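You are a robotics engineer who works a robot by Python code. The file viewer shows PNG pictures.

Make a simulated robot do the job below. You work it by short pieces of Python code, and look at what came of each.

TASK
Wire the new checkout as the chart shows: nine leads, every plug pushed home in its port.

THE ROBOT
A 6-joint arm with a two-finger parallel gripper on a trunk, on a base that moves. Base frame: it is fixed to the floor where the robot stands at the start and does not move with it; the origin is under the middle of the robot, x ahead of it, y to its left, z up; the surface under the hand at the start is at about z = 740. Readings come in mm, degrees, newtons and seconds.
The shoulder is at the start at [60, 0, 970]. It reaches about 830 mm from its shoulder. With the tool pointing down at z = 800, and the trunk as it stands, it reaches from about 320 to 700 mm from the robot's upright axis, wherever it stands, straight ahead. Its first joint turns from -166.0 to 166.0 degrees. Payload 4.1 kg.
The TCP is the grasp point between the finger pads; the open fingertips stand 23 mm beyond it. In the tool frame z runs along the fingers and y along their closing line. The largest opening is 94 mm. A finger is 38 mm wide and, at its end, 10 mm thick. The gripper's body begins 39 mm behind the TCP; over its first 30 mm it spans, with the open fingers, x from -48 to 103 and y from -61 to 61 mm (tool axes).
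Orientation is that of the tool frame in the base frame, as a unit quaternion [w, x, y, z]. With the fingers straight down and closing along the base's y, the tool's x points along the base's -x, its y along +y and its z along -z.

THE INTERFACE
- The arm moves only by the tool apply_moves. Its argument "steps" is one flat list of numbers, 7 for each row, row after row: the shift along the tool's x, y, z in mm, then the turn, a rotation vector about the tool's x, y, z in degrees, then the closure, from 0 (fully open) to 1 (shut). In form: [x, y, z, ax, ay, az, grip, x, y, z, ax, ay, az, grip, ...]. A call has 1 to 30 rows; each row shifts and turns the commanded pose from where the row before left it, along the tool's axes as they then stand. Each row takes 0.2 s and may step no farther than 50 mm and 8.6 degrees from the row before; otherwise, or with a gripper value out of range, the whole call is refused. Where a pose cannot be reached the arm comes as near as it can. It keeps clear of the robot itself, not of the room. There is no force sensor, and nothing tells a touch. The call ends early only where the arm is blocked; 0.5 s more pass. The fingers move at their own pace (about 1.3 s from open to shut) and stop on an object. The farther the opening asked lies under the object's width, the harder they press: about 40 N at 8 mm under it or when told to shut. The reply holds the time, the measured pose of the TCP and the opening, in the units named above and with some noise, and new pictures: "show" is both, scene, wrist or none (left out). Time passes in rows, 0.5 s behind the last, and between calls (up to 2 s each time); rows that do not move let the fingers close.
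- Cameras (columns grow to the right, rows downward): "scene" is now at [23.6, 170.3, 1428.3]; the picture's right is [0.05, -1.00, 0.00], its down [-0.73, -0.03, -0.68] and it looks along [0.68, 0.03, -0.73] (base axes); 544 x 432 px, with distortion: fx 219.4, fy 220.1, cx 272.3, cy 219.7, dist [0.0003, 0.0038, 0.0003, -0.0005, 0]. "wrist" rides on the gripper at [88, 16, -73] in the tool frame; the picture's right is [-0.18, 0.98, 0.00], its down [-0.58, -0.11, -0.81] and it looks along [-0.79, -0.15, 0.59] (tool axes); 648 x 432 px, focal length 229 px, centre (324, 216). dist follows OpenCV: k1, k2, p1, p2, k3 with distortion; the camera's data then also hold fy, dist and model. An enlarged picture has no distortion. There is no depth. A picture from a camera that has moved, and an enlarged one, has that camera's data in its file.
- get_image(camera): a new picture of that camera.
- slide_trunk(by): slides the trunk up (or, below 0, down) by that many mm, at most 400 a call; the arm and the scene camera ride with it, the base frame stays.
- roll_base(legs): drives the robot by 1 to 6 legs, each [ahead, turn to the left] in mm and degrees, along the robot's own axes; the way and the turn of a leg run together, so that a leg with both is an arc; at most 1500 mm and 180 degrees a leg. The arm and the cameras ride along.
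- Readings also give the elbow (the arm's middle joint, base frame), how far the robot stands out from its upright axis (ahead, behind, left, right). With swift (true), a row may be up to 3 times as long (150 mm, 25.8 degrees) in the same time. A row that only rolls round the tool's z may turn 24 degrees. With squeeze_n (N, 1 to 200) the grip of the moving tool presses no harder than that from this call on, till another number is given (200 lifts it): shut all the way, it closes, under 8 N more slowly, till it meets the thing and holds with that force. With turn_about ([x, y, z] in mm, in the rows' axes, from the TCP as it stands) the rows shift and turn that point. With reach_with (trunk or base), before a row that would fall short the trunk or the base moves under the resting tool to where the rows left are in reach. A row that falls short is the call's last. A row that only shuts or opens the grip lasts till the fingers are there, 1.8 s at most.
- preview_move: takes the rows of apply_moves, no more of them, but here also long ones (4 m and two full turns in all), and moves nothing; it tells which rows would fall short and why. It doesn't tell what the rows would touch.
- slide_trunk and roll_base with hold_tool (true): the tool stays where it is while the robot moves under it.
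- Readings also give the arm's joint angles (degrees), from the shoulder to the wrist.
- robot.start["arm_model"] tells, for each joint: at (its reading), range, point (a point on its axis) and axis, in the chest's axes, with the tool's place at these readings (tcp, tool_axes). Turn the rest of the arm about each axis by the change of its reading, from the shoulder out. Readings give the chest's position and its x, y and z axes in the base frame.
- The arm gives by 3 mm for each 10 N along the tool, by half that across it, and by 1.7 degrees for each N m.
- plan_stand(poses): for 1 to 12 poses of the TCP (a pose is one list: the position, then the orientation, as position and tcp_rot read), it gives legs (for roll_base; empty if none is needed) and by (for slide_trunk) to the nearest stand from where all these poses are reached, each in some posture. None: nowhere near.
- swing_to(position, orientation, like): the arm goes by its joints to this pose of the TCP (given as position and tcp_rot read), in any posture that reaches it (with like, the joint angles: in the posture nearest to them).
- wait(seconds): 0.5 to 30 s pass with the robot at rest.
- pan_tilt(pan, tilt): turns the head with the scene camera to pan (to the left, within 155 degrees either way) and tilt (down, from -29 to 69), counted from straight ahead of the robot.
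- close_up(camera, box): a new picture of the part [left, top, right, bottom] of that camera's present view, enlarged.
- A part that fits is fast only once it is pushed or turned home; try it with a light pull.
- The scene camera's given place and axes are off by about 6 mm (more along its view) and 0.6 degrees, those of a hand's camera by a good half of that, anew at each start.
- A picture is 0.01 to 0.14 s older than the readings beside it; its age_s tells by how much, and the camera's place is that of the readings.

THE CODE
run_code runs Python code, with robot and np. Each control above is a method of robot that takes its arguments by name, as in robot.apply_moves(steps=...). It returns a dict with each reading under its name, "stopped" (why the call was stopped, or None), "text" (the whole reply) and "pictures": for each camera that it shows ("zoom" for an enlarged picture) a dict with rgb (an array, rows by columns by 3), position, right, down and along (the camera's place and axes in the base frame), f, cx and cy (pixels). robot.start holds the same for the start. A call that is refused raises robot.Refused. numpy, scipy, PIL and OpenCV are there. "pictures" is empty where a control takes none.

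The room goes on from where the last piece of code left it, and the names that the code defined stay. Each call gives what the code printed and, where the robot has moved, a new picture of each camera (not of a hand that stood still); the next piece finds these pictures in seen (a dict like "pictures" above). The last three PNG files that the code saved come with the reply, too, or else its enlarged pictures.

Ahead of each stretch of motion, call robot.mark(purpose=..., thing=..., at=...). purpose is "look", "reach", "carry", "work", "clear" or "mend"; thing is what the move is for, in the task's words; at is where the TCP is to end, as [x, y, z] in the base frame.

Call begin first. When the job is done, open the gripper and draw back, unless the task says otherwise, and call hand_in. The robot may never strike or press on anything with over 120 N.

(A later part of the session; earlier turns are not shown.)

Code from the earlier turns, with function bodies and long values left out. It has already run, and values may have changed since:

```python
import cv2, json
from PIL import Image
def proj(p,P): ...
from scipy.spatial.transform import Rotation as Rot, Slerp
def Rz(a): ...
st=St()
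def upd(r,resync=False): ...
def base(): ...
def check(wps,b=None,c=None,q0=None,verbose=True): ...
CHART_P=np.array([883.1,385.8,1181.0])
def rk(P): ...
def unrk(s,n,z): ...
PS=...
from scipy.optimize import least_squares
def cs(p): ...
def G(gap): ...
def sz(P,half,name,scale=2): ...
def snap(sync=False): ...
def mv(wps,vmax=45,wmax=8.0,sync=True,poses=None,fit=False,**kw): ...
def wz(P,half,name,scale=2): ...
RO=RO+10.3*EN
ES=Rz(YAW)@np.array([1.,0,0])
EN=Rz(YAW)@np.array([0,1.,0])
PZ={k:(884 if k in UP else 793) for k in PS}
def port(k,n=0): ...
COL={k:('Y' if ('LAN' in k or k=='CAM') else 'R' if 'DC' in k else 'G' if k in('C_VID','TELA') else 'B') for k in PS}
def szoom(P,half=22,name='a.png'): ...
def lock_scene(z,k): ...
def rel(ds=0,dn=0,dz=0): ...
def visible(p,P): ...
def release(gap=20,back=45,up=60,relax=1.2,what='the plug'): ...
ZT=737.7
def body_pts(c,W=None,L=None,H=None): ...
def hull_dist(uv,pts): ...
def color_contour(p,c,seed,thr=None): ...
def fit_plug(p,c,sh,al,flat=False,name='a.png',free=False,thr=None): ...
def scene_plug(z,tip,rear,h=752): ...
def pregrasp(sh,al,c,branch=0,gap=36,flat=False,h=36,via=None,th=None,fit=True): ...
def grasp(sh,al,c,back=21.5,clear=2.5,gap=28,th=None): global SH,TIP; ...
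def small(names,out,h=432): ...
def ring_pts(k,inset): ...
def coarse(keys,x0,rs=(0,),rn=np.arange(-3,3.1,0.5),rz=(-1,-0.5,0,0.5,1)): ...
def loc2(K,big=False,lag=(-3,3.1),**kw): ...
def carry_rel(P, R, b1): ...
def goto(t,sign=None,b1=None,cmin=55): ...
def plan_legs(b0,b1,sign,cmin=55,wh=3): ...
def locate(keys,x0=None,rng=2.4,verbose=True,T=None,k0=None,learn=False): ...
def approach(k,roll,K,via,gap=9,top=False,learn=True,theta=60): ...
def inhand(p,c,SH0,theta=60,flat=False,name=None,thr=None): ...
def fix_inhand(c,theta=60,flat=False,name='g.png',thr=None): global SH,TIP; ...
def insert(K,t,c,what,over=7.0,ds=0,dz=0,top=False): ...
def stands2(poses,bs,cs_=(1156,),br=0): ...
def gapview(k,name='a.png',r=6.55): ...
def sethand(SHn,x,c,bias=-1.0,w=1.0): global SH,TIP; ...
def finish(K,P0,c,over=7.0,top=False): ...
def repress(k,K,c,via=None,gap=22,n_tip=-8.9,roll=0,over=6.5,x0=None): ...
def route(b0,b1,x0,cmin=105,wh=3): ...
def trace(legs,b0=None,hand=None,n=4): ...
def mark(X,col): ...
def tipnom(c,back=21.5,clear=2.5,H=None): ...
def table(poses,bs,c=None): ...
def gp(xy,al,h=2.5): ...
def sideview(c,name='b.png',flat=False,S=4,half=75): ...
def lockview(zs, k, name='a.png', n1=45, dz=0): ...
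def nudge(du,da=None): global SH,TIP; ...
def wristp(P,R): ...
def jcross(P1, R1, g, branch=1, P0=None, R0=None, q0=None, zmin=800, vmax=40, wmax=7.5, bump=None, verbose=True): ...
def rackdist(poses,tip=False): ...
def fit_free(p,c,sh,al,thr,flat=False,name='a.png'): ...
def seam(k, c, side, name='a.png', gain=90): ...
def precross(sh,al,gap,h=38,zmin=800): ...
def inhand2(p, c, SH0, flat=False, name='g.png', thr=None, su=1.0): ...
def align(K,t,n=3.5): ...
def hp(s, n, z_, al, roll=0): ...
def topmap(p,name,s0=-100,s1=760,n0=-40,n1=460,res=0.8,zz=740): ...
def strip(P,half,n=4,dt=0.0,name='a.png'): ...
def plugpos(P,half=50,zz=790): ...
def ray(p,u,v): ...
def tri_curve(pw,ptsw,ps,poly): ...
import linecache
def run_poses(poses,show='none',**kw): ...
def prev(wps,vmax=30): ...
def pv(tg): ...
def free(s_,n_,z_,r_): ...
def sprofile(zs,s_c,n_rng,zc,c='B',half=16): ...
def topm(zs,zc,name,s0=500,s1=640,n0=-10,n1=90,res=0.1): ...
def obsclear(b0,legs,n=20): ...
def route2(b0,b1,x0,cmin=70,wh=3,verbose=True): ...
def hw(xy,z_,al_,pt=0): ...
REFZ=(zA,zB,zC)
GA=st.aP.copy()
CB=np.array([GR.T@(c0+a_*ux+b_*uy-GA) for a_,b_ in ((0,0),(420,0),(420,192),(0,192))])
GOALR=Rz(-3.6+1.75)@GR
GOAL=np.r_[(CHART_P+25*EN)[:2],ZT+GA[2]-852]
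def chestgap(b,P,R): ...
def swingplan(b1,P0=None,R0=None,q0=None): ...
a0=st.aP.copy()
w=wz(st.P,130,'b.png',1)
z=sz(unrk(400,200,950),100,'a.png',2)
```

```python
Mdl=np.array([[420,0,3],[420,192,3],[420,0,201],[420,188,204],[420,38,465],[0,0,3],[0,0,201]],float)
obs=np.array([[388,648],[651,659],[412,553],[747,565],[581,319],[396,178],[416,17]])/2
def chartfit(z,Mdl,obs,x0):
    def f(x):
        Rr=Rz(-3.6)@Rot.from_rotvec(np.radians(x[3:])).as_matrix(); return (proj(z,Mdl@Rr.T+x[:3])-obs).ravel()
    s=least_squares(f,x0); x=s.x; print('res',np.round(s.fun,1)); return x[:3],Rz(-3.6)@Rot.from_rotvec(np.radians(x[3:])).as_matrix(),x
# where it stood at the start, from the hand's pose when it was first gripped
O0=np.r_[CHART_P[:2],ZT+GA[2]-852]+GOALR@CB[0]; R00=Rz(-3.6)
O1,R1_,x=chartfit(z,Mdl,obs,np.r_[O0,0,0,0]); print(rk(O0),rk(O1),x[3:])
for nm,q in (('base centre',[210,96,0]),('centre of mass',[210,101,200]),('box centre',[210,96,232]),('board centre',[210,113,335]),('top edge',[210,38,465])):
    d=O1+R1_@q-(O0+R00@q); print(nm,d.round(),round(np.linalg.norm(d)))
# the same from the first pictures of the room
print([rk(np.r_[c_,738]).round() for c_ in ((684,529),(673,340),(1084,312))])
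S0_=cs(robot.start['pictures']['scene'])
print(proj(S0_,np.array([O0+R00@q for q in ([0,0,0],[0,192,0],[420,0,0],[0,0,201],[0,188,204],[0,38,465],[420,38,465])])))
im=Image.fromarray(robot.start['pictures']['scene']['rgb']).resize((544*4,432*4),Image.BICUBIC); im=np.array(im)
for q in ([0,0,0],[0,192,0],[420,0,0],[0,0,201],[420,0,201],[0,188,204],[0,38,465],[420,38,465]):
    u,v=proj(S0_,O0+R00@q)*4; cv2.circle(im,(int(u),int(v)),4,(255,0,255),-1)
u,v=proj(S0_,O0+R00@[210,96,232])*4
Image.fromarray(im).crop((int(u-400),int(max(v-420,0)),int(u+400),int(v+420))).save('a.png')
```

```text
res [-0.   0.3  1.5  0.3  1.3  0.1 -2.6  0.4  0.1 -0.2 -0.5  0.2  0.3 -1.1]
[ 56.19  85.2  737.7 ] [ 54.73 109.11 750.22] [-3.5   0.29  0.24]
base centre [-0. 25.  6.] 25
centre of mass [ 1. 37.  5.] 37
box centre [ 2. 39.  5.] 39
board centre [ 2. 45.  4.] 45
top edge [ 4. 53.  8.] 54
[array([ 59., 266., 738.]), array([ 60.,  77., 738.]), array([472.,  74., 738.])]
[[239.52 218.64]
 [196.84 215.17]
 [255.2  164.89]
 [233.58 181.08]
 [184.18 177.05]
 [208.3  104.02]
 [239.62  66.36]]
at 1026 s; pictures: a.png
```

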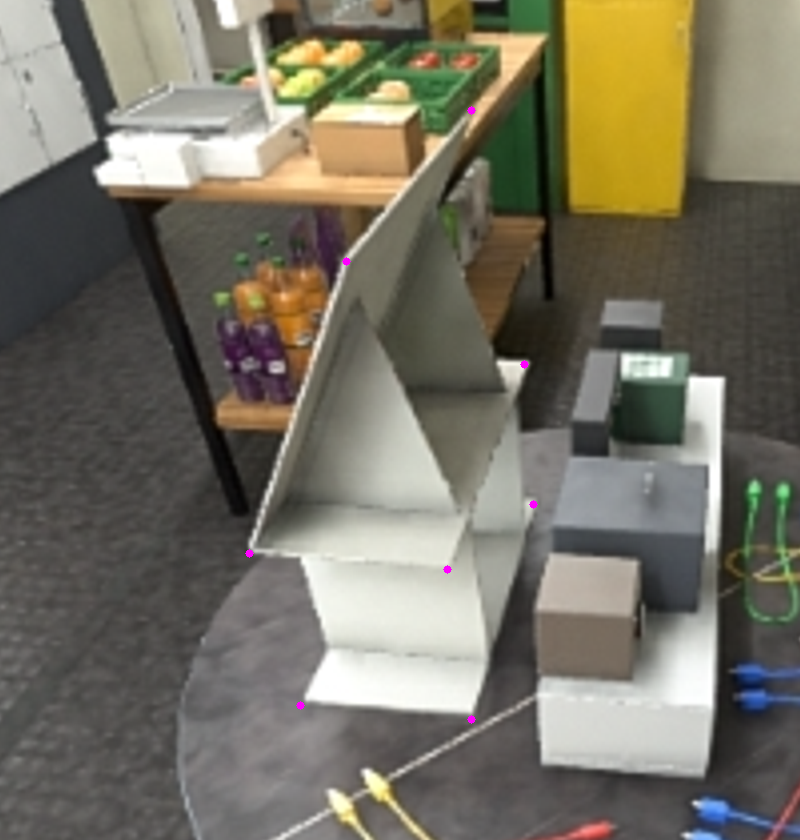

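```python
D=R1_@R00.T
tq=R00.T@(np.r_[CHART_P[:2],ZT+GA[2]-852]-O0)
Pn=O1+R1_@tq; Rn=D@GOALR; print(Pn-st.P)
# check the board's place in the hand camera
for u,v in ((60,40),(150,185),(240,320)):
    o,d=ray(w,u,v); ol=Rn.T@(o-Pn); dl=Rn.T@d; print(ol+dl*(-25-ol[2])/dl[2])
o,d=ray(w,150,185); ol=Rn.T@(o-Pn); dl=Rn.T@d; yoff=(ol+dl*(-25-ol[2])/dl[2])[1]
assert abs(yoff)<8
Pn=Pn+yoff*Rn[:,1]
robot.mark(purpose='mend', thing='the chart stand, 20 mm nearer its old place', at=[float(v) for v in Pn-20*EN])
mv([(Pn,Rn,G(50),12),(Pn,Rn,G(14)),(Pn,Rn,1.0)],sync=False)
```

```text
[ 2.13 22.51 -3.97]
[ 54.28  -5.28 -25.  ]
[ 25.54  -5.98 -25.  ]
[-23.7   -5.66 -25.  ]
t 1028.3 P [ 887.06  442.6  1189.15] err [ 1.65 -0.23 -0.68] [ 0.02  0.08 -0.06] gap 2.8 J [-40.7  23.1  86.1 -24.7  82.1  28.8]
at 1028 s; pictures: scene, wrist
```

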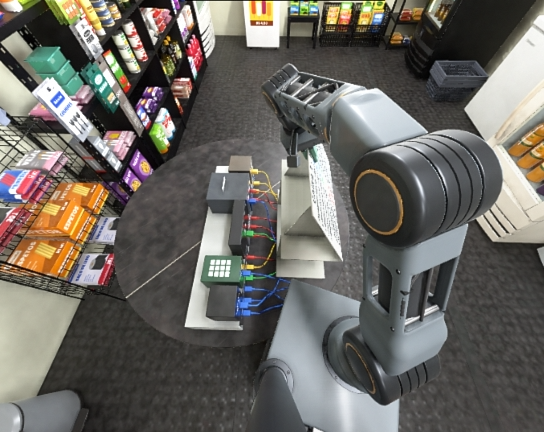

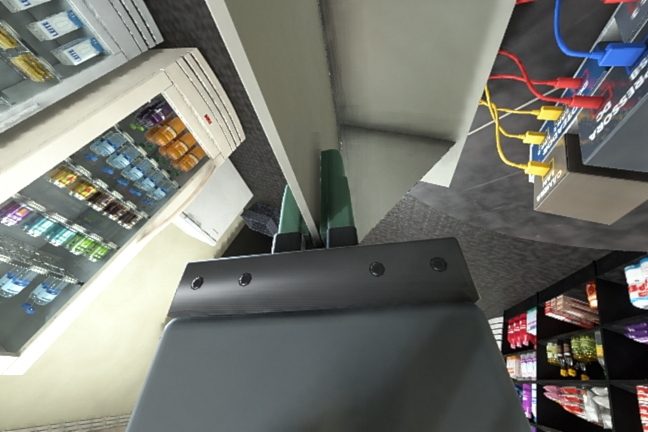

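```python
Pq=st.P.copy()
mv([(Pq+[0,0,10],None,1.0,5),(Pq-24*EN+[0,0,10],None,1.0,8),(Pq-24*EN+[0,0,1],None,1.0,3)],sync=False)
z=sz(unrk(300,80,790),75,'a.png',2)
```

```text
t 1030.2 P [ 885.61  418.65 1190.15] err [-0.19 -0.25  1.04] [-0.04 -0.22  0.23] gap 2.8 J [-43.2  25.3  82.4 -24.   84.6  29.9]
at 1030 s; pictures: scene, wrist, a.png
```

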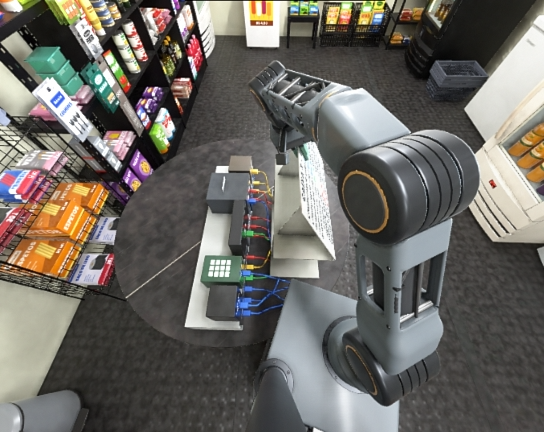

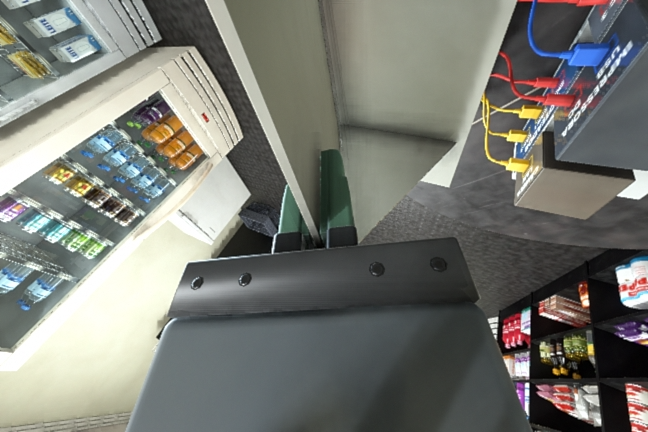

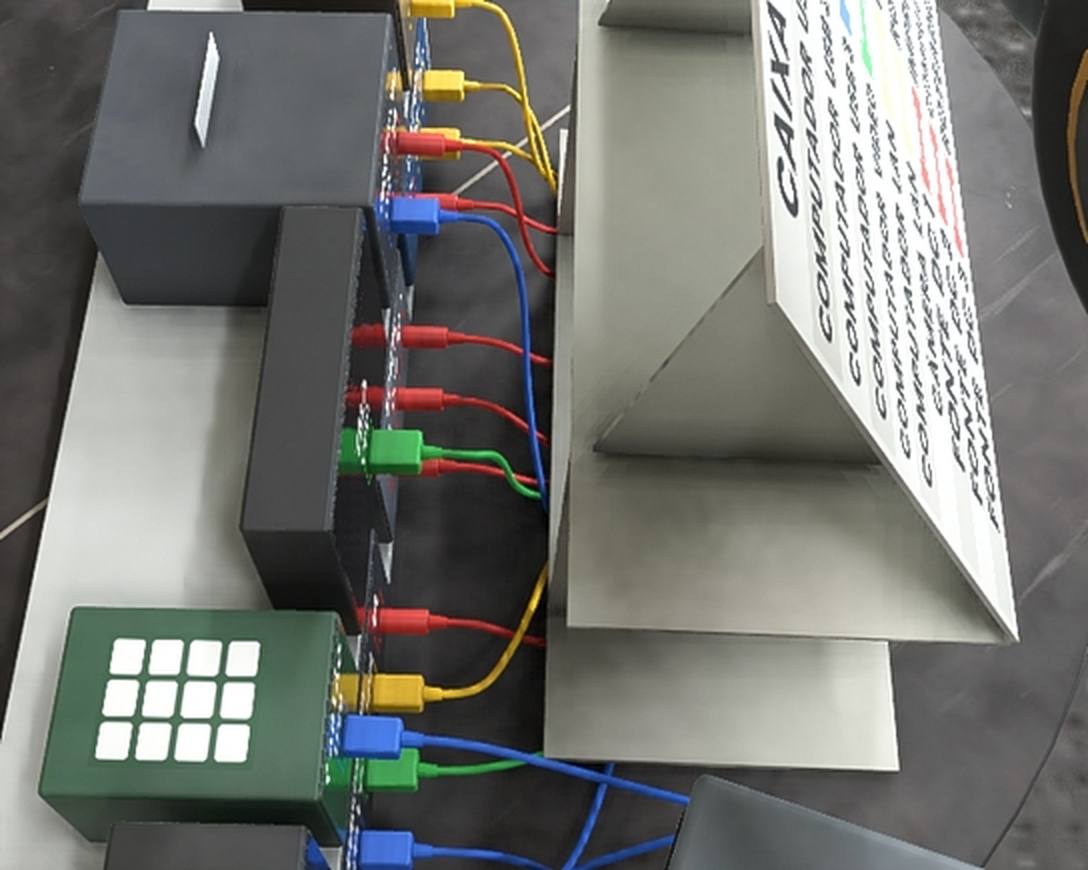

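```python
robot.mark(purpose='clear', thing='the chart stand', at=[float(v) for v in st.P-90*st.R[:,2]])
mv([(st.P,None,G(25)),(st.P,None,0.0)],sync=False)
upd(robot.wait(seconds=1.0)); snap(False); print(st.e,st.er)
w=wz(st.P,130,'b.png',1)
z=sz(unrk(400,200,950),100,'a.png',2)
for u,v in ((60,40),(150,185),(240,320)): pass
```

```text
t 1032.0 P [ 885.61  418.65 1190.15] err [-0.19 -1.65  0.44] [-0.03 -0.18 -0.1 ] gap 93.6 J [-43.2  25.4  82.3 -23.9  84.7  30.3]
[-0.25 -1.61  0.44] [-0.03 -0.19 -0.09]
at 1033 s; pictures: scene, wrist, b.png, a.png
```

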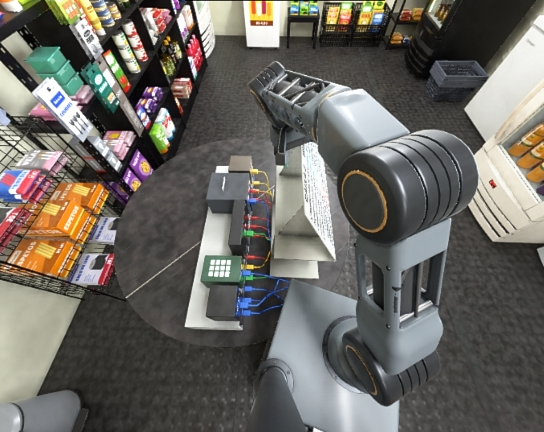

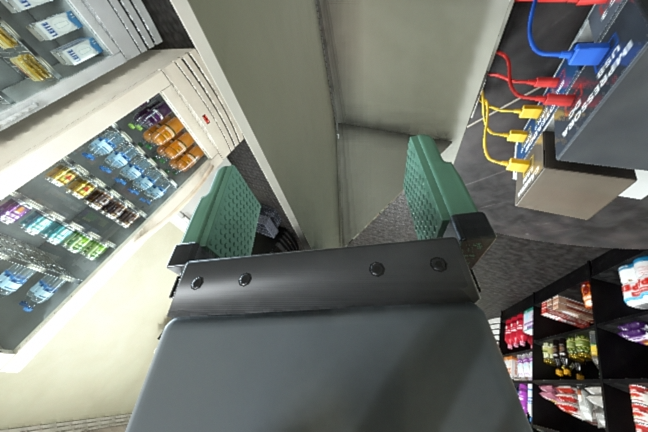

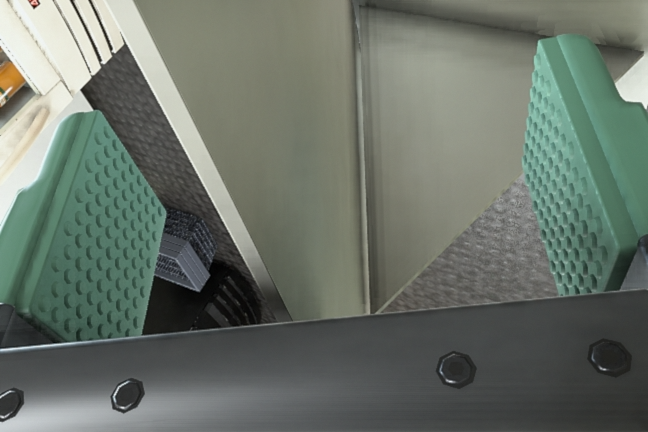

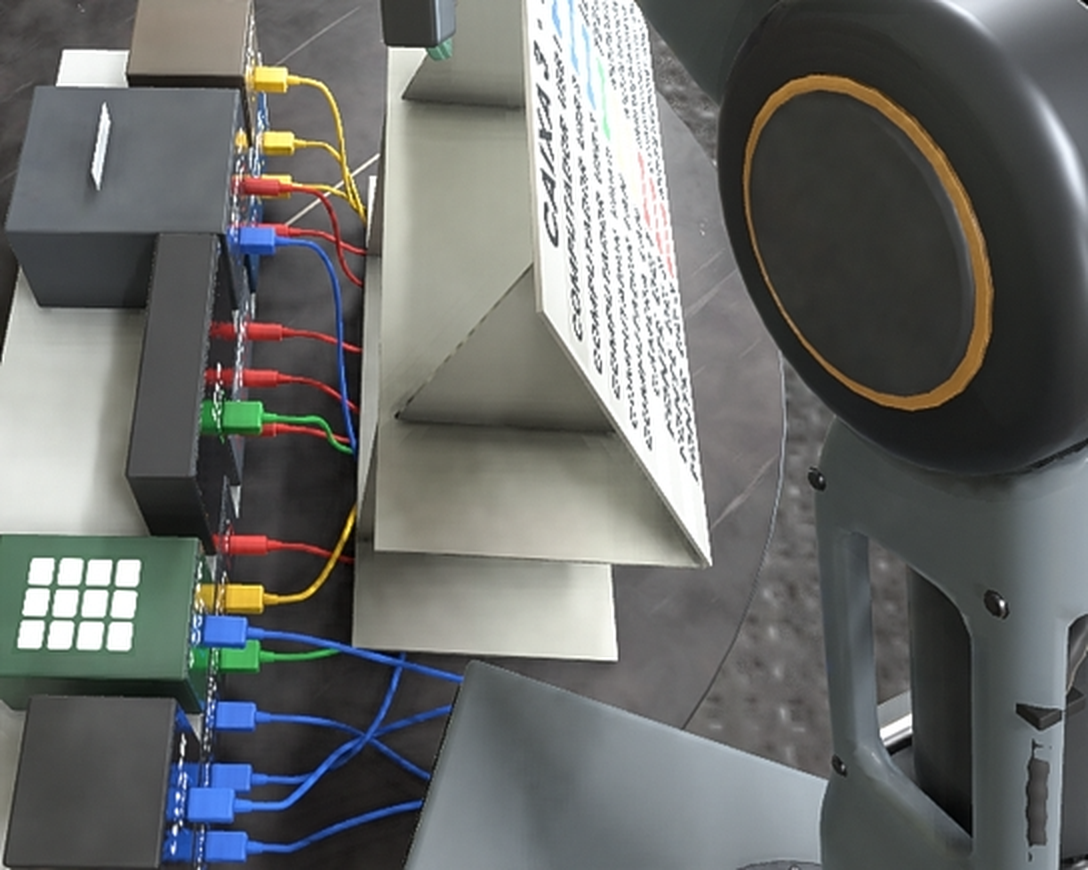

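```python
obs=np.array([[353,646],[618,660],[375,549],[710,567],[540,313],[370,177]])/2
O1,R1_,x=chartfit(z,Mdl[:6],obs,np.r_[O0,0,0,0]); print(rk(O0),rk(O1),x[3:])
for nm,q in (('base centre',[210,96,0]),('centre of mass',[210,101,200]),('box centre',[210,96,232]),('board centre',[210,113,335]),('top edge',[210,38,465])):
    d=O1+R1_@q-(O0+R00@q); print(nm,d.round(),round(np.linalg.norm(d)))
zt=st.R[:,2].copy(); Pc=st.P-8*st.R[:,1]
wps=[(Pc-70*zt,None,0.0,18),(Pc-120*zt+[70,-60,10],None,0.0,30)]
w_,e,j=check(wps); assert w_>3 and prev(wps)
mv(wps,sync=False)
z=sz(unrk(400,200,950),100,'a.png',2)
```

```text
res [-0.1  0.4  1.   0.5  1.2  0.5 -2.1  0.   0.1 -0.4 -0.  -1. ]
[ 56.19  85.2  737.7 ] [ 55.92  86.91 756.01] [-4.6   0.19 -0.15]
base centre [ 0.  1. 10.] 10
centre of mass [ 2. 17.  9.] 19
box centre [ 2. 19.  9.] 21
board centre [ 3. 27.  7.] 29
top edge [ 4. 38. 13.] 40
margin 7 err 0.0 maxjump 4 minJ5 87 [-57.99  23.18  65.3  -21.2  107.93  36.58]
9 every row is in reach
t 1035.5 P [ 953.52  312.3  1311.11] err [2.01 0.52 0.52] [-0.04 -0.19 -0.05] gap 93.6 J [-57.9  22.6  65.9 -21.1 107.9  36.4]
at 1036 s; pictures: scene, wrist, a.png
```

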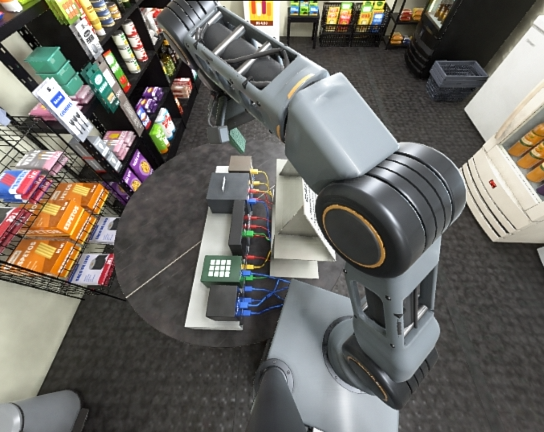

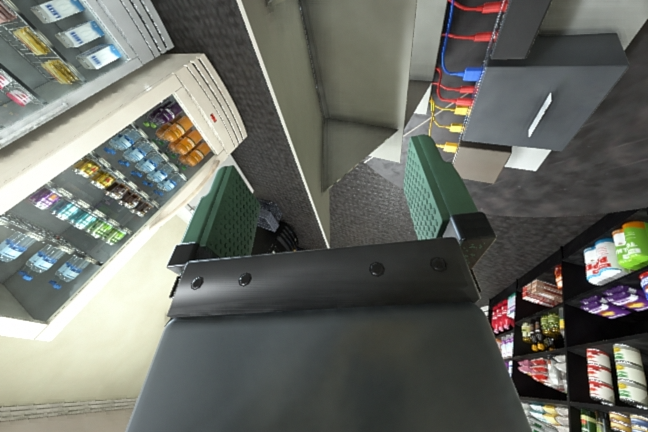

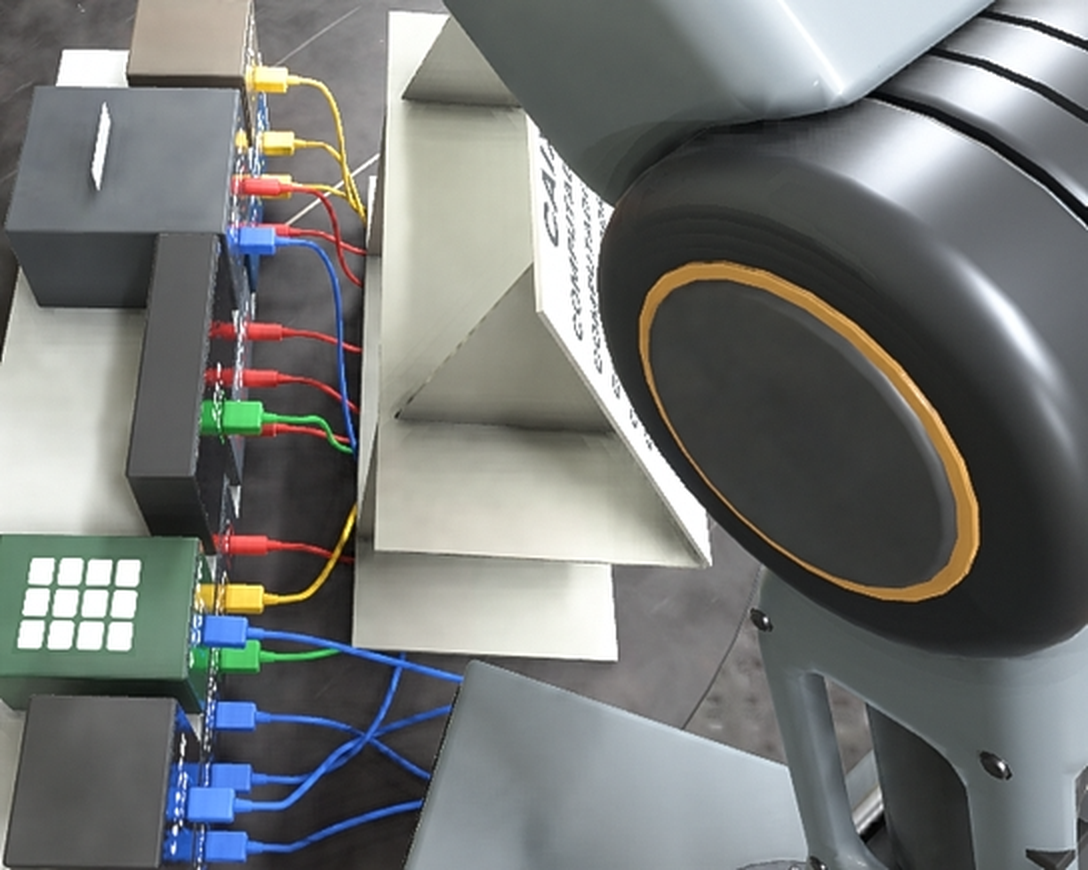

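```python
p=robot.get_image(camera='scene')['pictures']['scene']
def zoomP(P,hw=45):
    uv=proj(cs(p),P); return cs(robot.close_up(camera='scene',box=[int(uv[0]-hw),int(uv[1]-hw*0.8),int(uv[0]+hw+1),int(uv[1]+hw*0.8)])['pictures']['zoom'])
def plugtile(zs,k,res=0.1):
    zc=PZ[k]+(4.5 if COL[k]=='R' else 6)
    S,N=np.meshgrid(np.arange(18,-18,-res),np.arange(-14,44,res)); X=RO+(PS[k]+S)[...,None]*ES+N[...,None]*EN+[0,0,zc]
    uv=proj(zs,X.reshape(-1,3)).reshape(S.shape+(2,)).astype(np.float32)-0.5
    im=cv2.remap(zs['rgb'],uv[...,0],uv[...,1],cv2.INTER_CUBIC)
    for n_ in range(0,41,5):
        v=int((n_+14)/res); cv2.line(im,(0,v),(20,v),(0,255,255),1); cv2.line(im,(340,v),(360,v),(0,255,255),1)
    cv2.putText(im,k,(30,24),0,0.8,(255,255,255),2); return im
low=['C_USB1','C_USB2','C_USB3','C_VID','C_LAN','C_DC','F_DC1','F_DC2','F_DC3','R_DC','R_LAN1','R_LAN2']; up=['LEITOR','CARTAO','TELA','I_USB','I_DC','CAM']
tiles={k:plugtile(zoomP(port(k,15)),k) for k in low+up}
for nm,ks in (('a.png',low[:6]),('b.png',low[6:]),('c.png',up)):
    im=np.vstack([np.hstack([tiles[k] for k in ks[:3]]),np.hstack([tiles[k] for k in ks[3:]])]); Image.fromarray(im).save(nm)
```

```text
at 1036 s; pictures: a.png, b.png, c.png
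```

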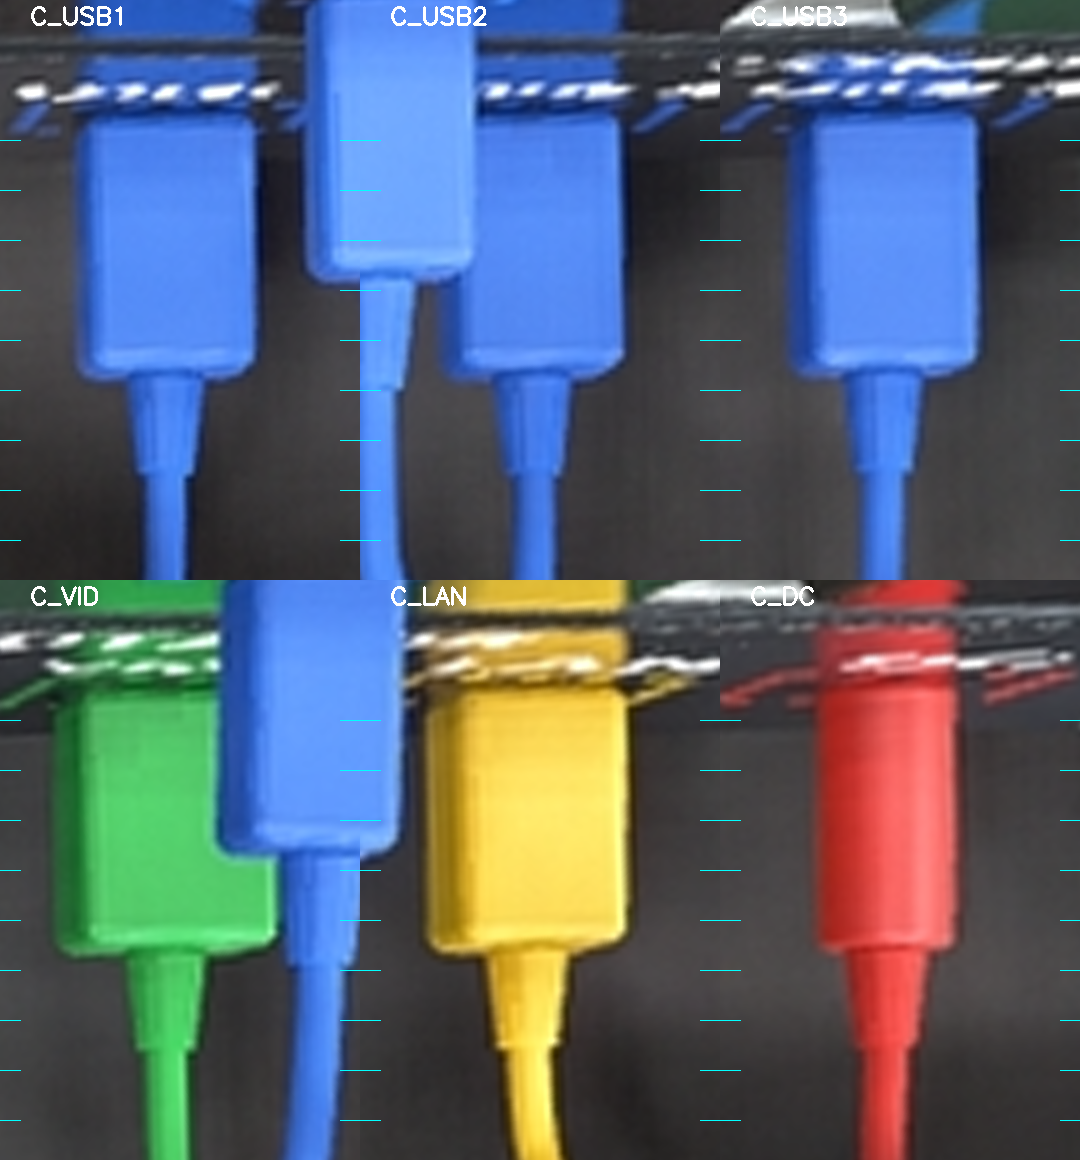

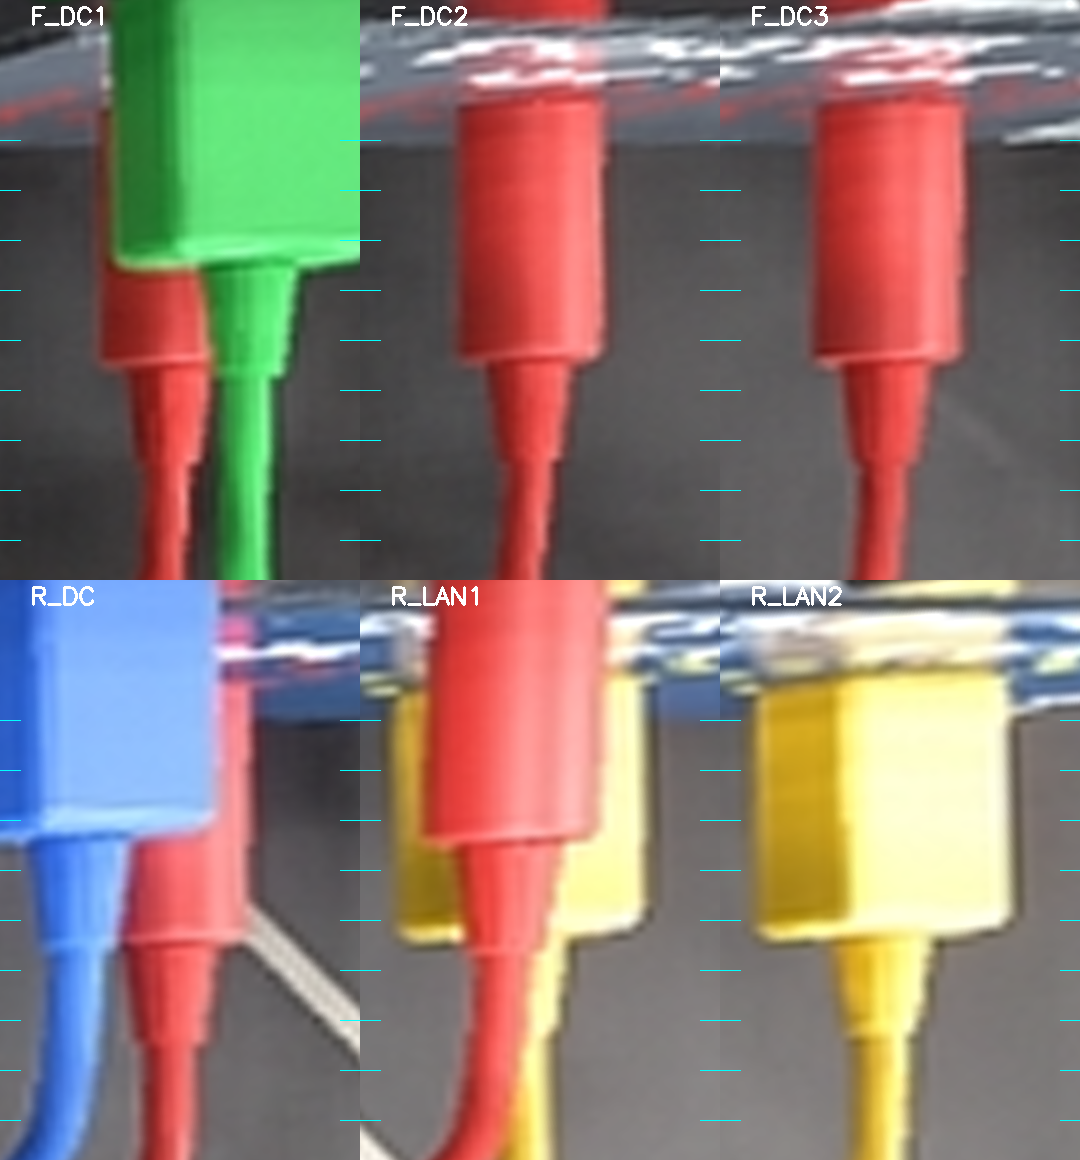

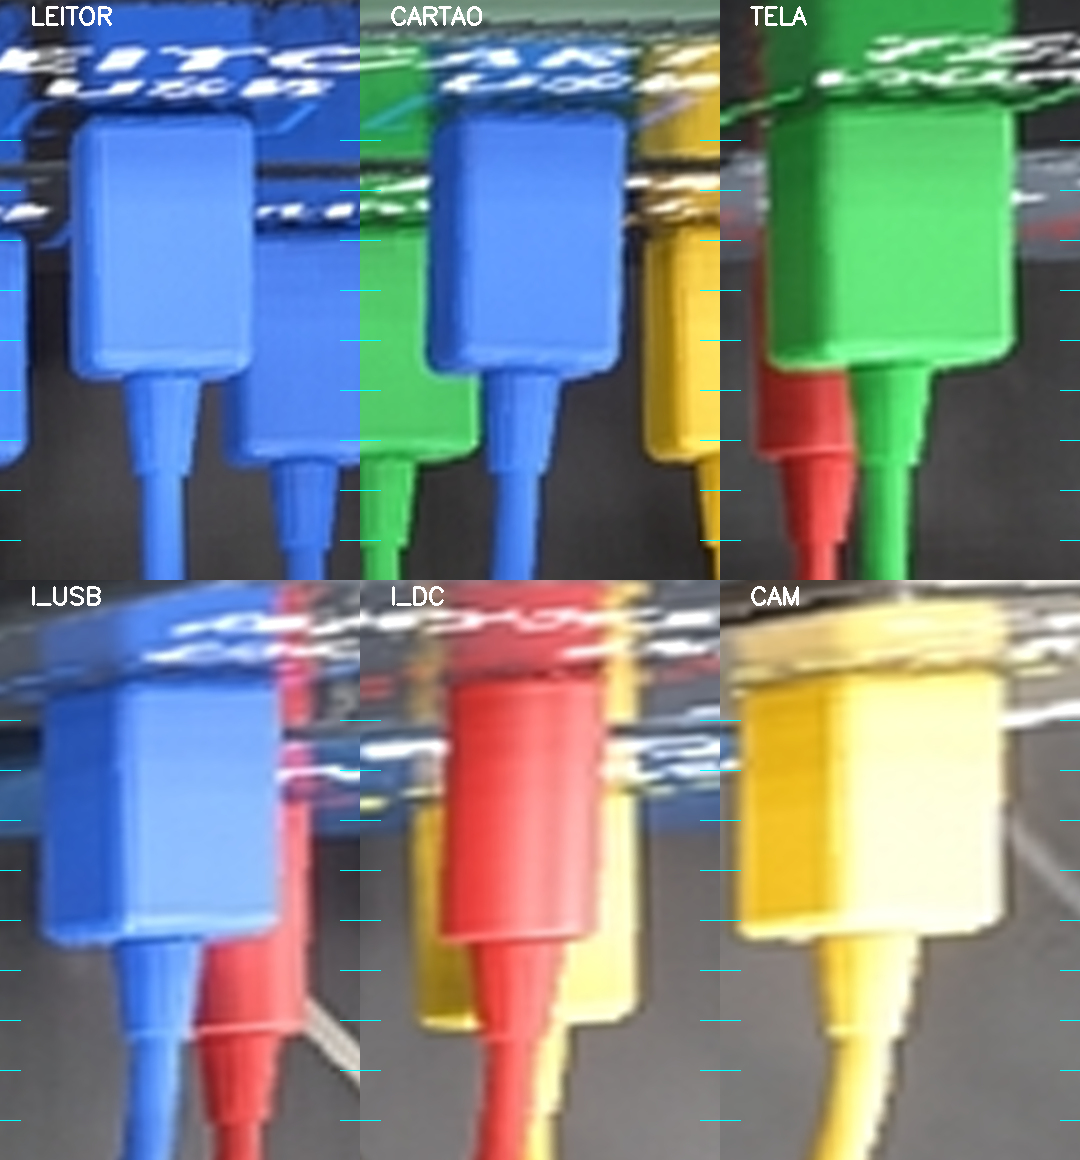

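```python
ks=['F_DC3','R_DC','R_LAN1','I_DC']
row1=np.hstack([plugtile(REFZ[2],k) for k in ks])
print(rk(st.W['position']))
row2=np.hstack([plugtile(wz(port(k,15),54,'t.png',1),k) for k in ks])
import os; os.remove('t.png')
Image.fromarray(np.vstack([row1,row2])).save('a.png')
w=wz(port('R_DC',15),54,'b.png',2)
```

```text
[ 434.85   18.   1369.41]
at 1036 s; pictures: a.png, b.png
```

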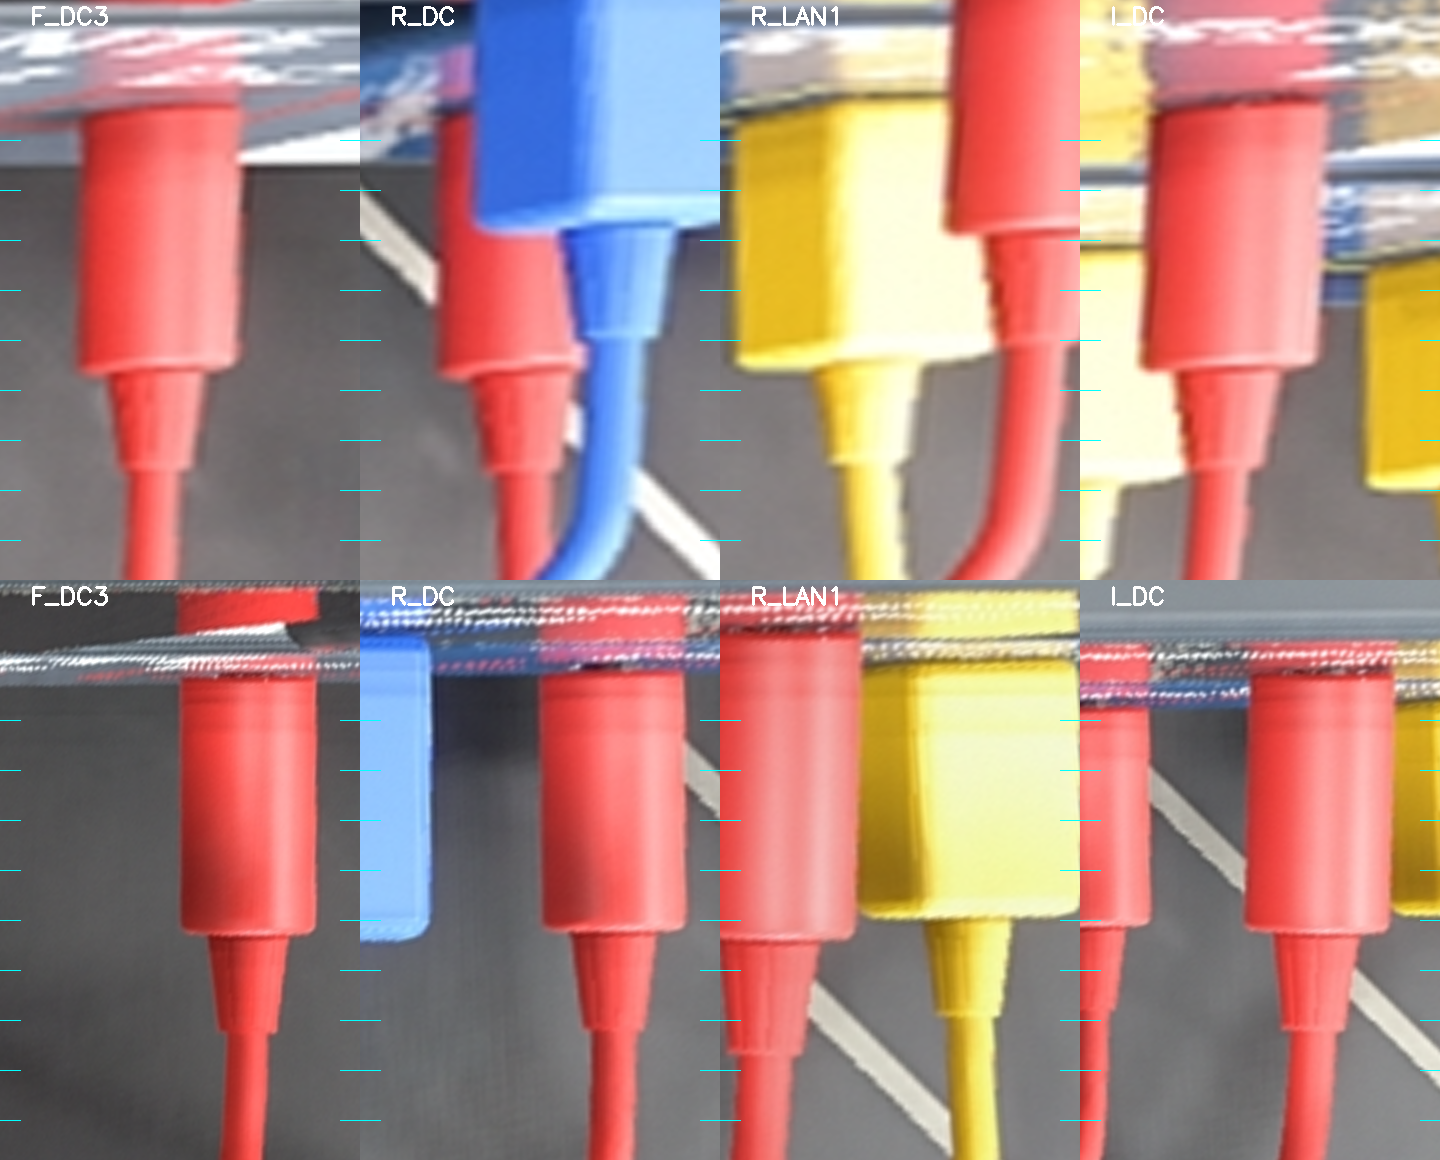

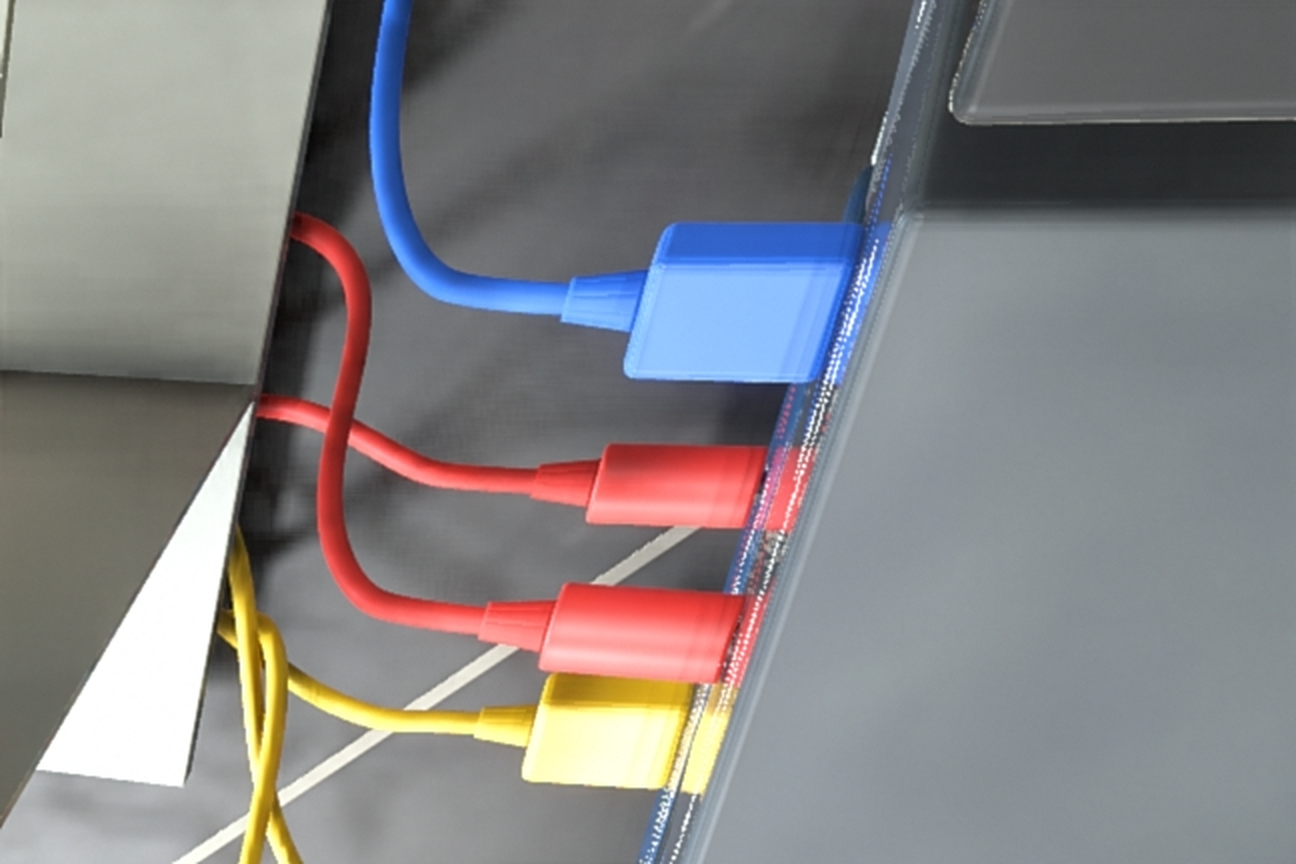

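```python
def rear_edge(cam,k,n0=14,n1=32):
    # the body's rear edge, beside the strain relief, on the side away from the camera
    c=COL[k]; out=[]
    S,N=np.meshgrid(np.arange(-22,22,0.1),np.arange(n0,n1,0.02)); X=RO+(PS[k]+S)[...,None]*ES+N[...,None]*EN+[0,0,PZ[k]]
    uv=proj(cam,X.reshape(-1,3)).reshape(S.shape+(2,)).astype(np.float32)-0.5
    im=cv2.remap(cam['rgb'],uv[...,0],uv[...,1],cv2.INTER_LINEAR).astype(float)
    ch={'R':im[...,0]-im[...,2],'Y':im[...,0]-0.5*im[...,2]}.get(c,im[...,2]-im[...,0])
    lum=im[...,0]
    return S[0],N[:,0],lum,im
res={}
tl=[]
for k in ['F_DC1','F_DC2','F_DC3','R_DC','R_LAN1','R_LAN2']:
    if not visible(st.W,port(k)): print(k,'not visible'); continue
    acc=None
    for rep in range(3):
        cam=wz(port(k,15),54,'t.png',1); S_,N_,lum,im=rear_edge(cam,k,-12,36); acc=im if acc is None else acc+im
    im=(acc/3)[::4]; tl.append(im); res[k]=(S_,N_[::4],im)
os.remove('t.png')
big=np.hstack([t_[:,::1] for t_ in tl]).astype(np.uint8)
Image.fromarray(big).save('a.png'); print(big.shape,list(res))
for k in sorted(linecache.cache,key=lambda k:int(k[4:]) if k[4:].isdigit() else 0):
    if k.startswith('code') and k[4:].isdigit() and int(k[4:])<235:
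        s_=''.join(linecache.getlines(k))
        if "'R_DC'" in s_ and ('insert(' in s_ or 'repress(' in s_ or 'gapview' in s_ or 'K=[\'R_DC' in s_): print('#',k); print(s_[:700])
```

```text
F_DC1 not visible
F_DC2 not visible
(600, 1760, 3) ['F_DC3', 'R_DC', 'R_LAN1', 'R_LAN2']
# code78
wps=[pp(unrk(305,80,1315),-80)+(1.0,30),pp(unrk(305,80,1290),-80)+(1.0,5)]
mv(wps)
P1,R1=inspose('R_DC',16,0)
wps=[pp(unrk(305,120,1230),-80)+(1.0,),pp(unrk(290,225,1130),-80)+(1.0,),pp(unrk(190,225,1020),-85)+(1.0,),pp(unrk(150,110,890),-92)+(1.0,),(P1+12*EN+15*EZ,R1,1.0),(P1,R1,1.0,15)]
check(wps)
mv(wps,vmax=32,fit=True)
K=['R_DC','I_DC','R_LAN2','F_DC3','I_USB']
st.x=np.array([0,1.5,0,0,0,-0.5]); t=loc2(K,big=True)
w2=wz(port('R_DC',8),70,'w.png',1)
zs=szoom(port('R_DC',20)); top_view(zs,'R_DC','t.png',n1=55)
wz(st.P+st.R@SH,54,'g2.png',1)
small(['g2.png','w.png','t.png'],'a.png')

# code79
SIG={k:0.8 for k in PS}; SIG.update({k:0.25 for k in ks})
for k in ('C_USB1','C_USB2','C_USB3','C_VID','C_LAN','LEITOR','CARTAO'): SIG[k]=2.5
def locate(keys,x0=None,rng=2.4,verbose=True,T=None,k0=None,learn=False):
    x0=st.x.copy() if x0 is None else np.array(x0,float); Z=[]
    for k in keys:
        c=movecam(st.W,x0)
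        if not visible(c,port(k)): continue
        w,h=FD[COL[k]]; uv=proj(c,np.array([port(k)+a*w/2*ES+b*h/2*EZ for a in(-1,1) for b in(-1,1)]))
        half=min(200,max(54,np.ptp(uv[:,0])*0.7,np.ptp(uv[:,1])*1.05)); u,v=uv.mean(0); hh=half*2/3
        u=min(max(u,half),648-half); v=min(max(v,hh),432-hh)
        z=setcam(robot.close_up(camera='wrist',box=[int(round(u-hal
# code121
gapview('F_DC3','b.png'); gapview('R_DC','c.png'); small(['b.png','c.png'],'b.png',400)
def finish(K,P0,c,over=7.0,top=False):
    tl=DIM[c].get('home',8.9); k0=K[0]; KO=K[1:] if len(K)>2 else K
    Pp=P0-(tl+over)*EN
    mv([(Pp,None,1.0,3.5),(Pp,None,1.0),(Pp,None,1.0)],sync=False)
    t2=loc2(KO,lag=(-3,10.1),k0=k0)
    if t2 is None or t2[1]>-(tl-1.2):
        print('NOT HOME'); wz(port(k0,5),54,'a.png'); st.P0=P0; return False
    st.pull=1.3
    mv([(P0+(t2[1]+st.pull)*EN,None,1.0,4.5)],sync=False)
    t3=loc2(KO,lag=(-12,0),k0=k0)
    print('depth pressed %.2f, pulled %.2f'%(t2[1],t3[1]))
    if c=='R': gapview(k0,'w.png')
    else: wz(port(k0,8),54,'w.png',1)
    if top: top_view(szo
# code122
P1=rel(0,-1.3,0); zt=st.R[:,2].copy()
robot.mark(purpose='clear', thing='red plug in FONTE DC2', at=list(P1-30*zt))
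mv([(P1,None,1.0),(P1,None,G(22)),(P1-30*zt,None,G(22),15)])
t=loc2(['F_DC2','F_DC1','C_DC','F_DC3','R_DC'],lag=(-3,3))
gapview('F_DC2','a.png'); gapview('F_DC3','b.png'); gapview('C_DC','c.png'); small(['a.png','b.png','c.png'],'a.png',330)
at 1036 s; pictures: a.png
```

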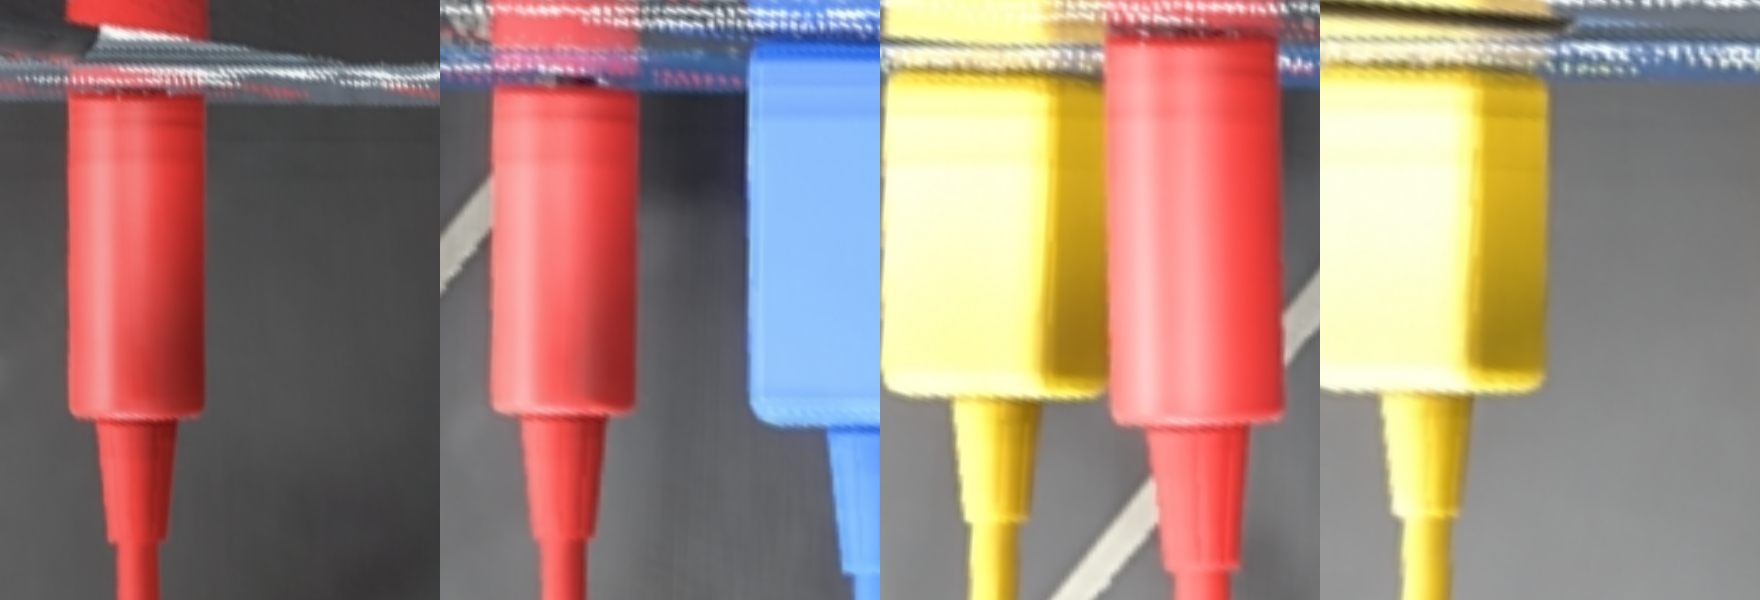

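```python
import inspect
print(base(), st.__dict__.keys() if hasattr(st,'__dict__') else st)
a=robot.get_image(camera='scene'); b=robot.get_image(camera='wrist')
from PIL import Image
Image.fromarray(a['pictures']['scene']['rgb']).resize((1088,864),Image.LANCZOS).save('/tmp/s.png')
Image.fromarray(b['pictures']['wrist']['rgb']).resize((1296,864),Image.LANCZOS).save('/tmp/w.png')
```

```text
[1399.3  507.   158.9] dict_keys(['P', 'R', 'g', 'last', 'mP', 'mR', 'cP', 'cR', 'W', 'e', 'er', 'hist', 'aP', 'aR', 'x', 'D', 'vR', 'vP', 'wf', 'wg', 'P0', 'pull', 'Pg'])
at 1036 s; pictures: s.png, w.png
```

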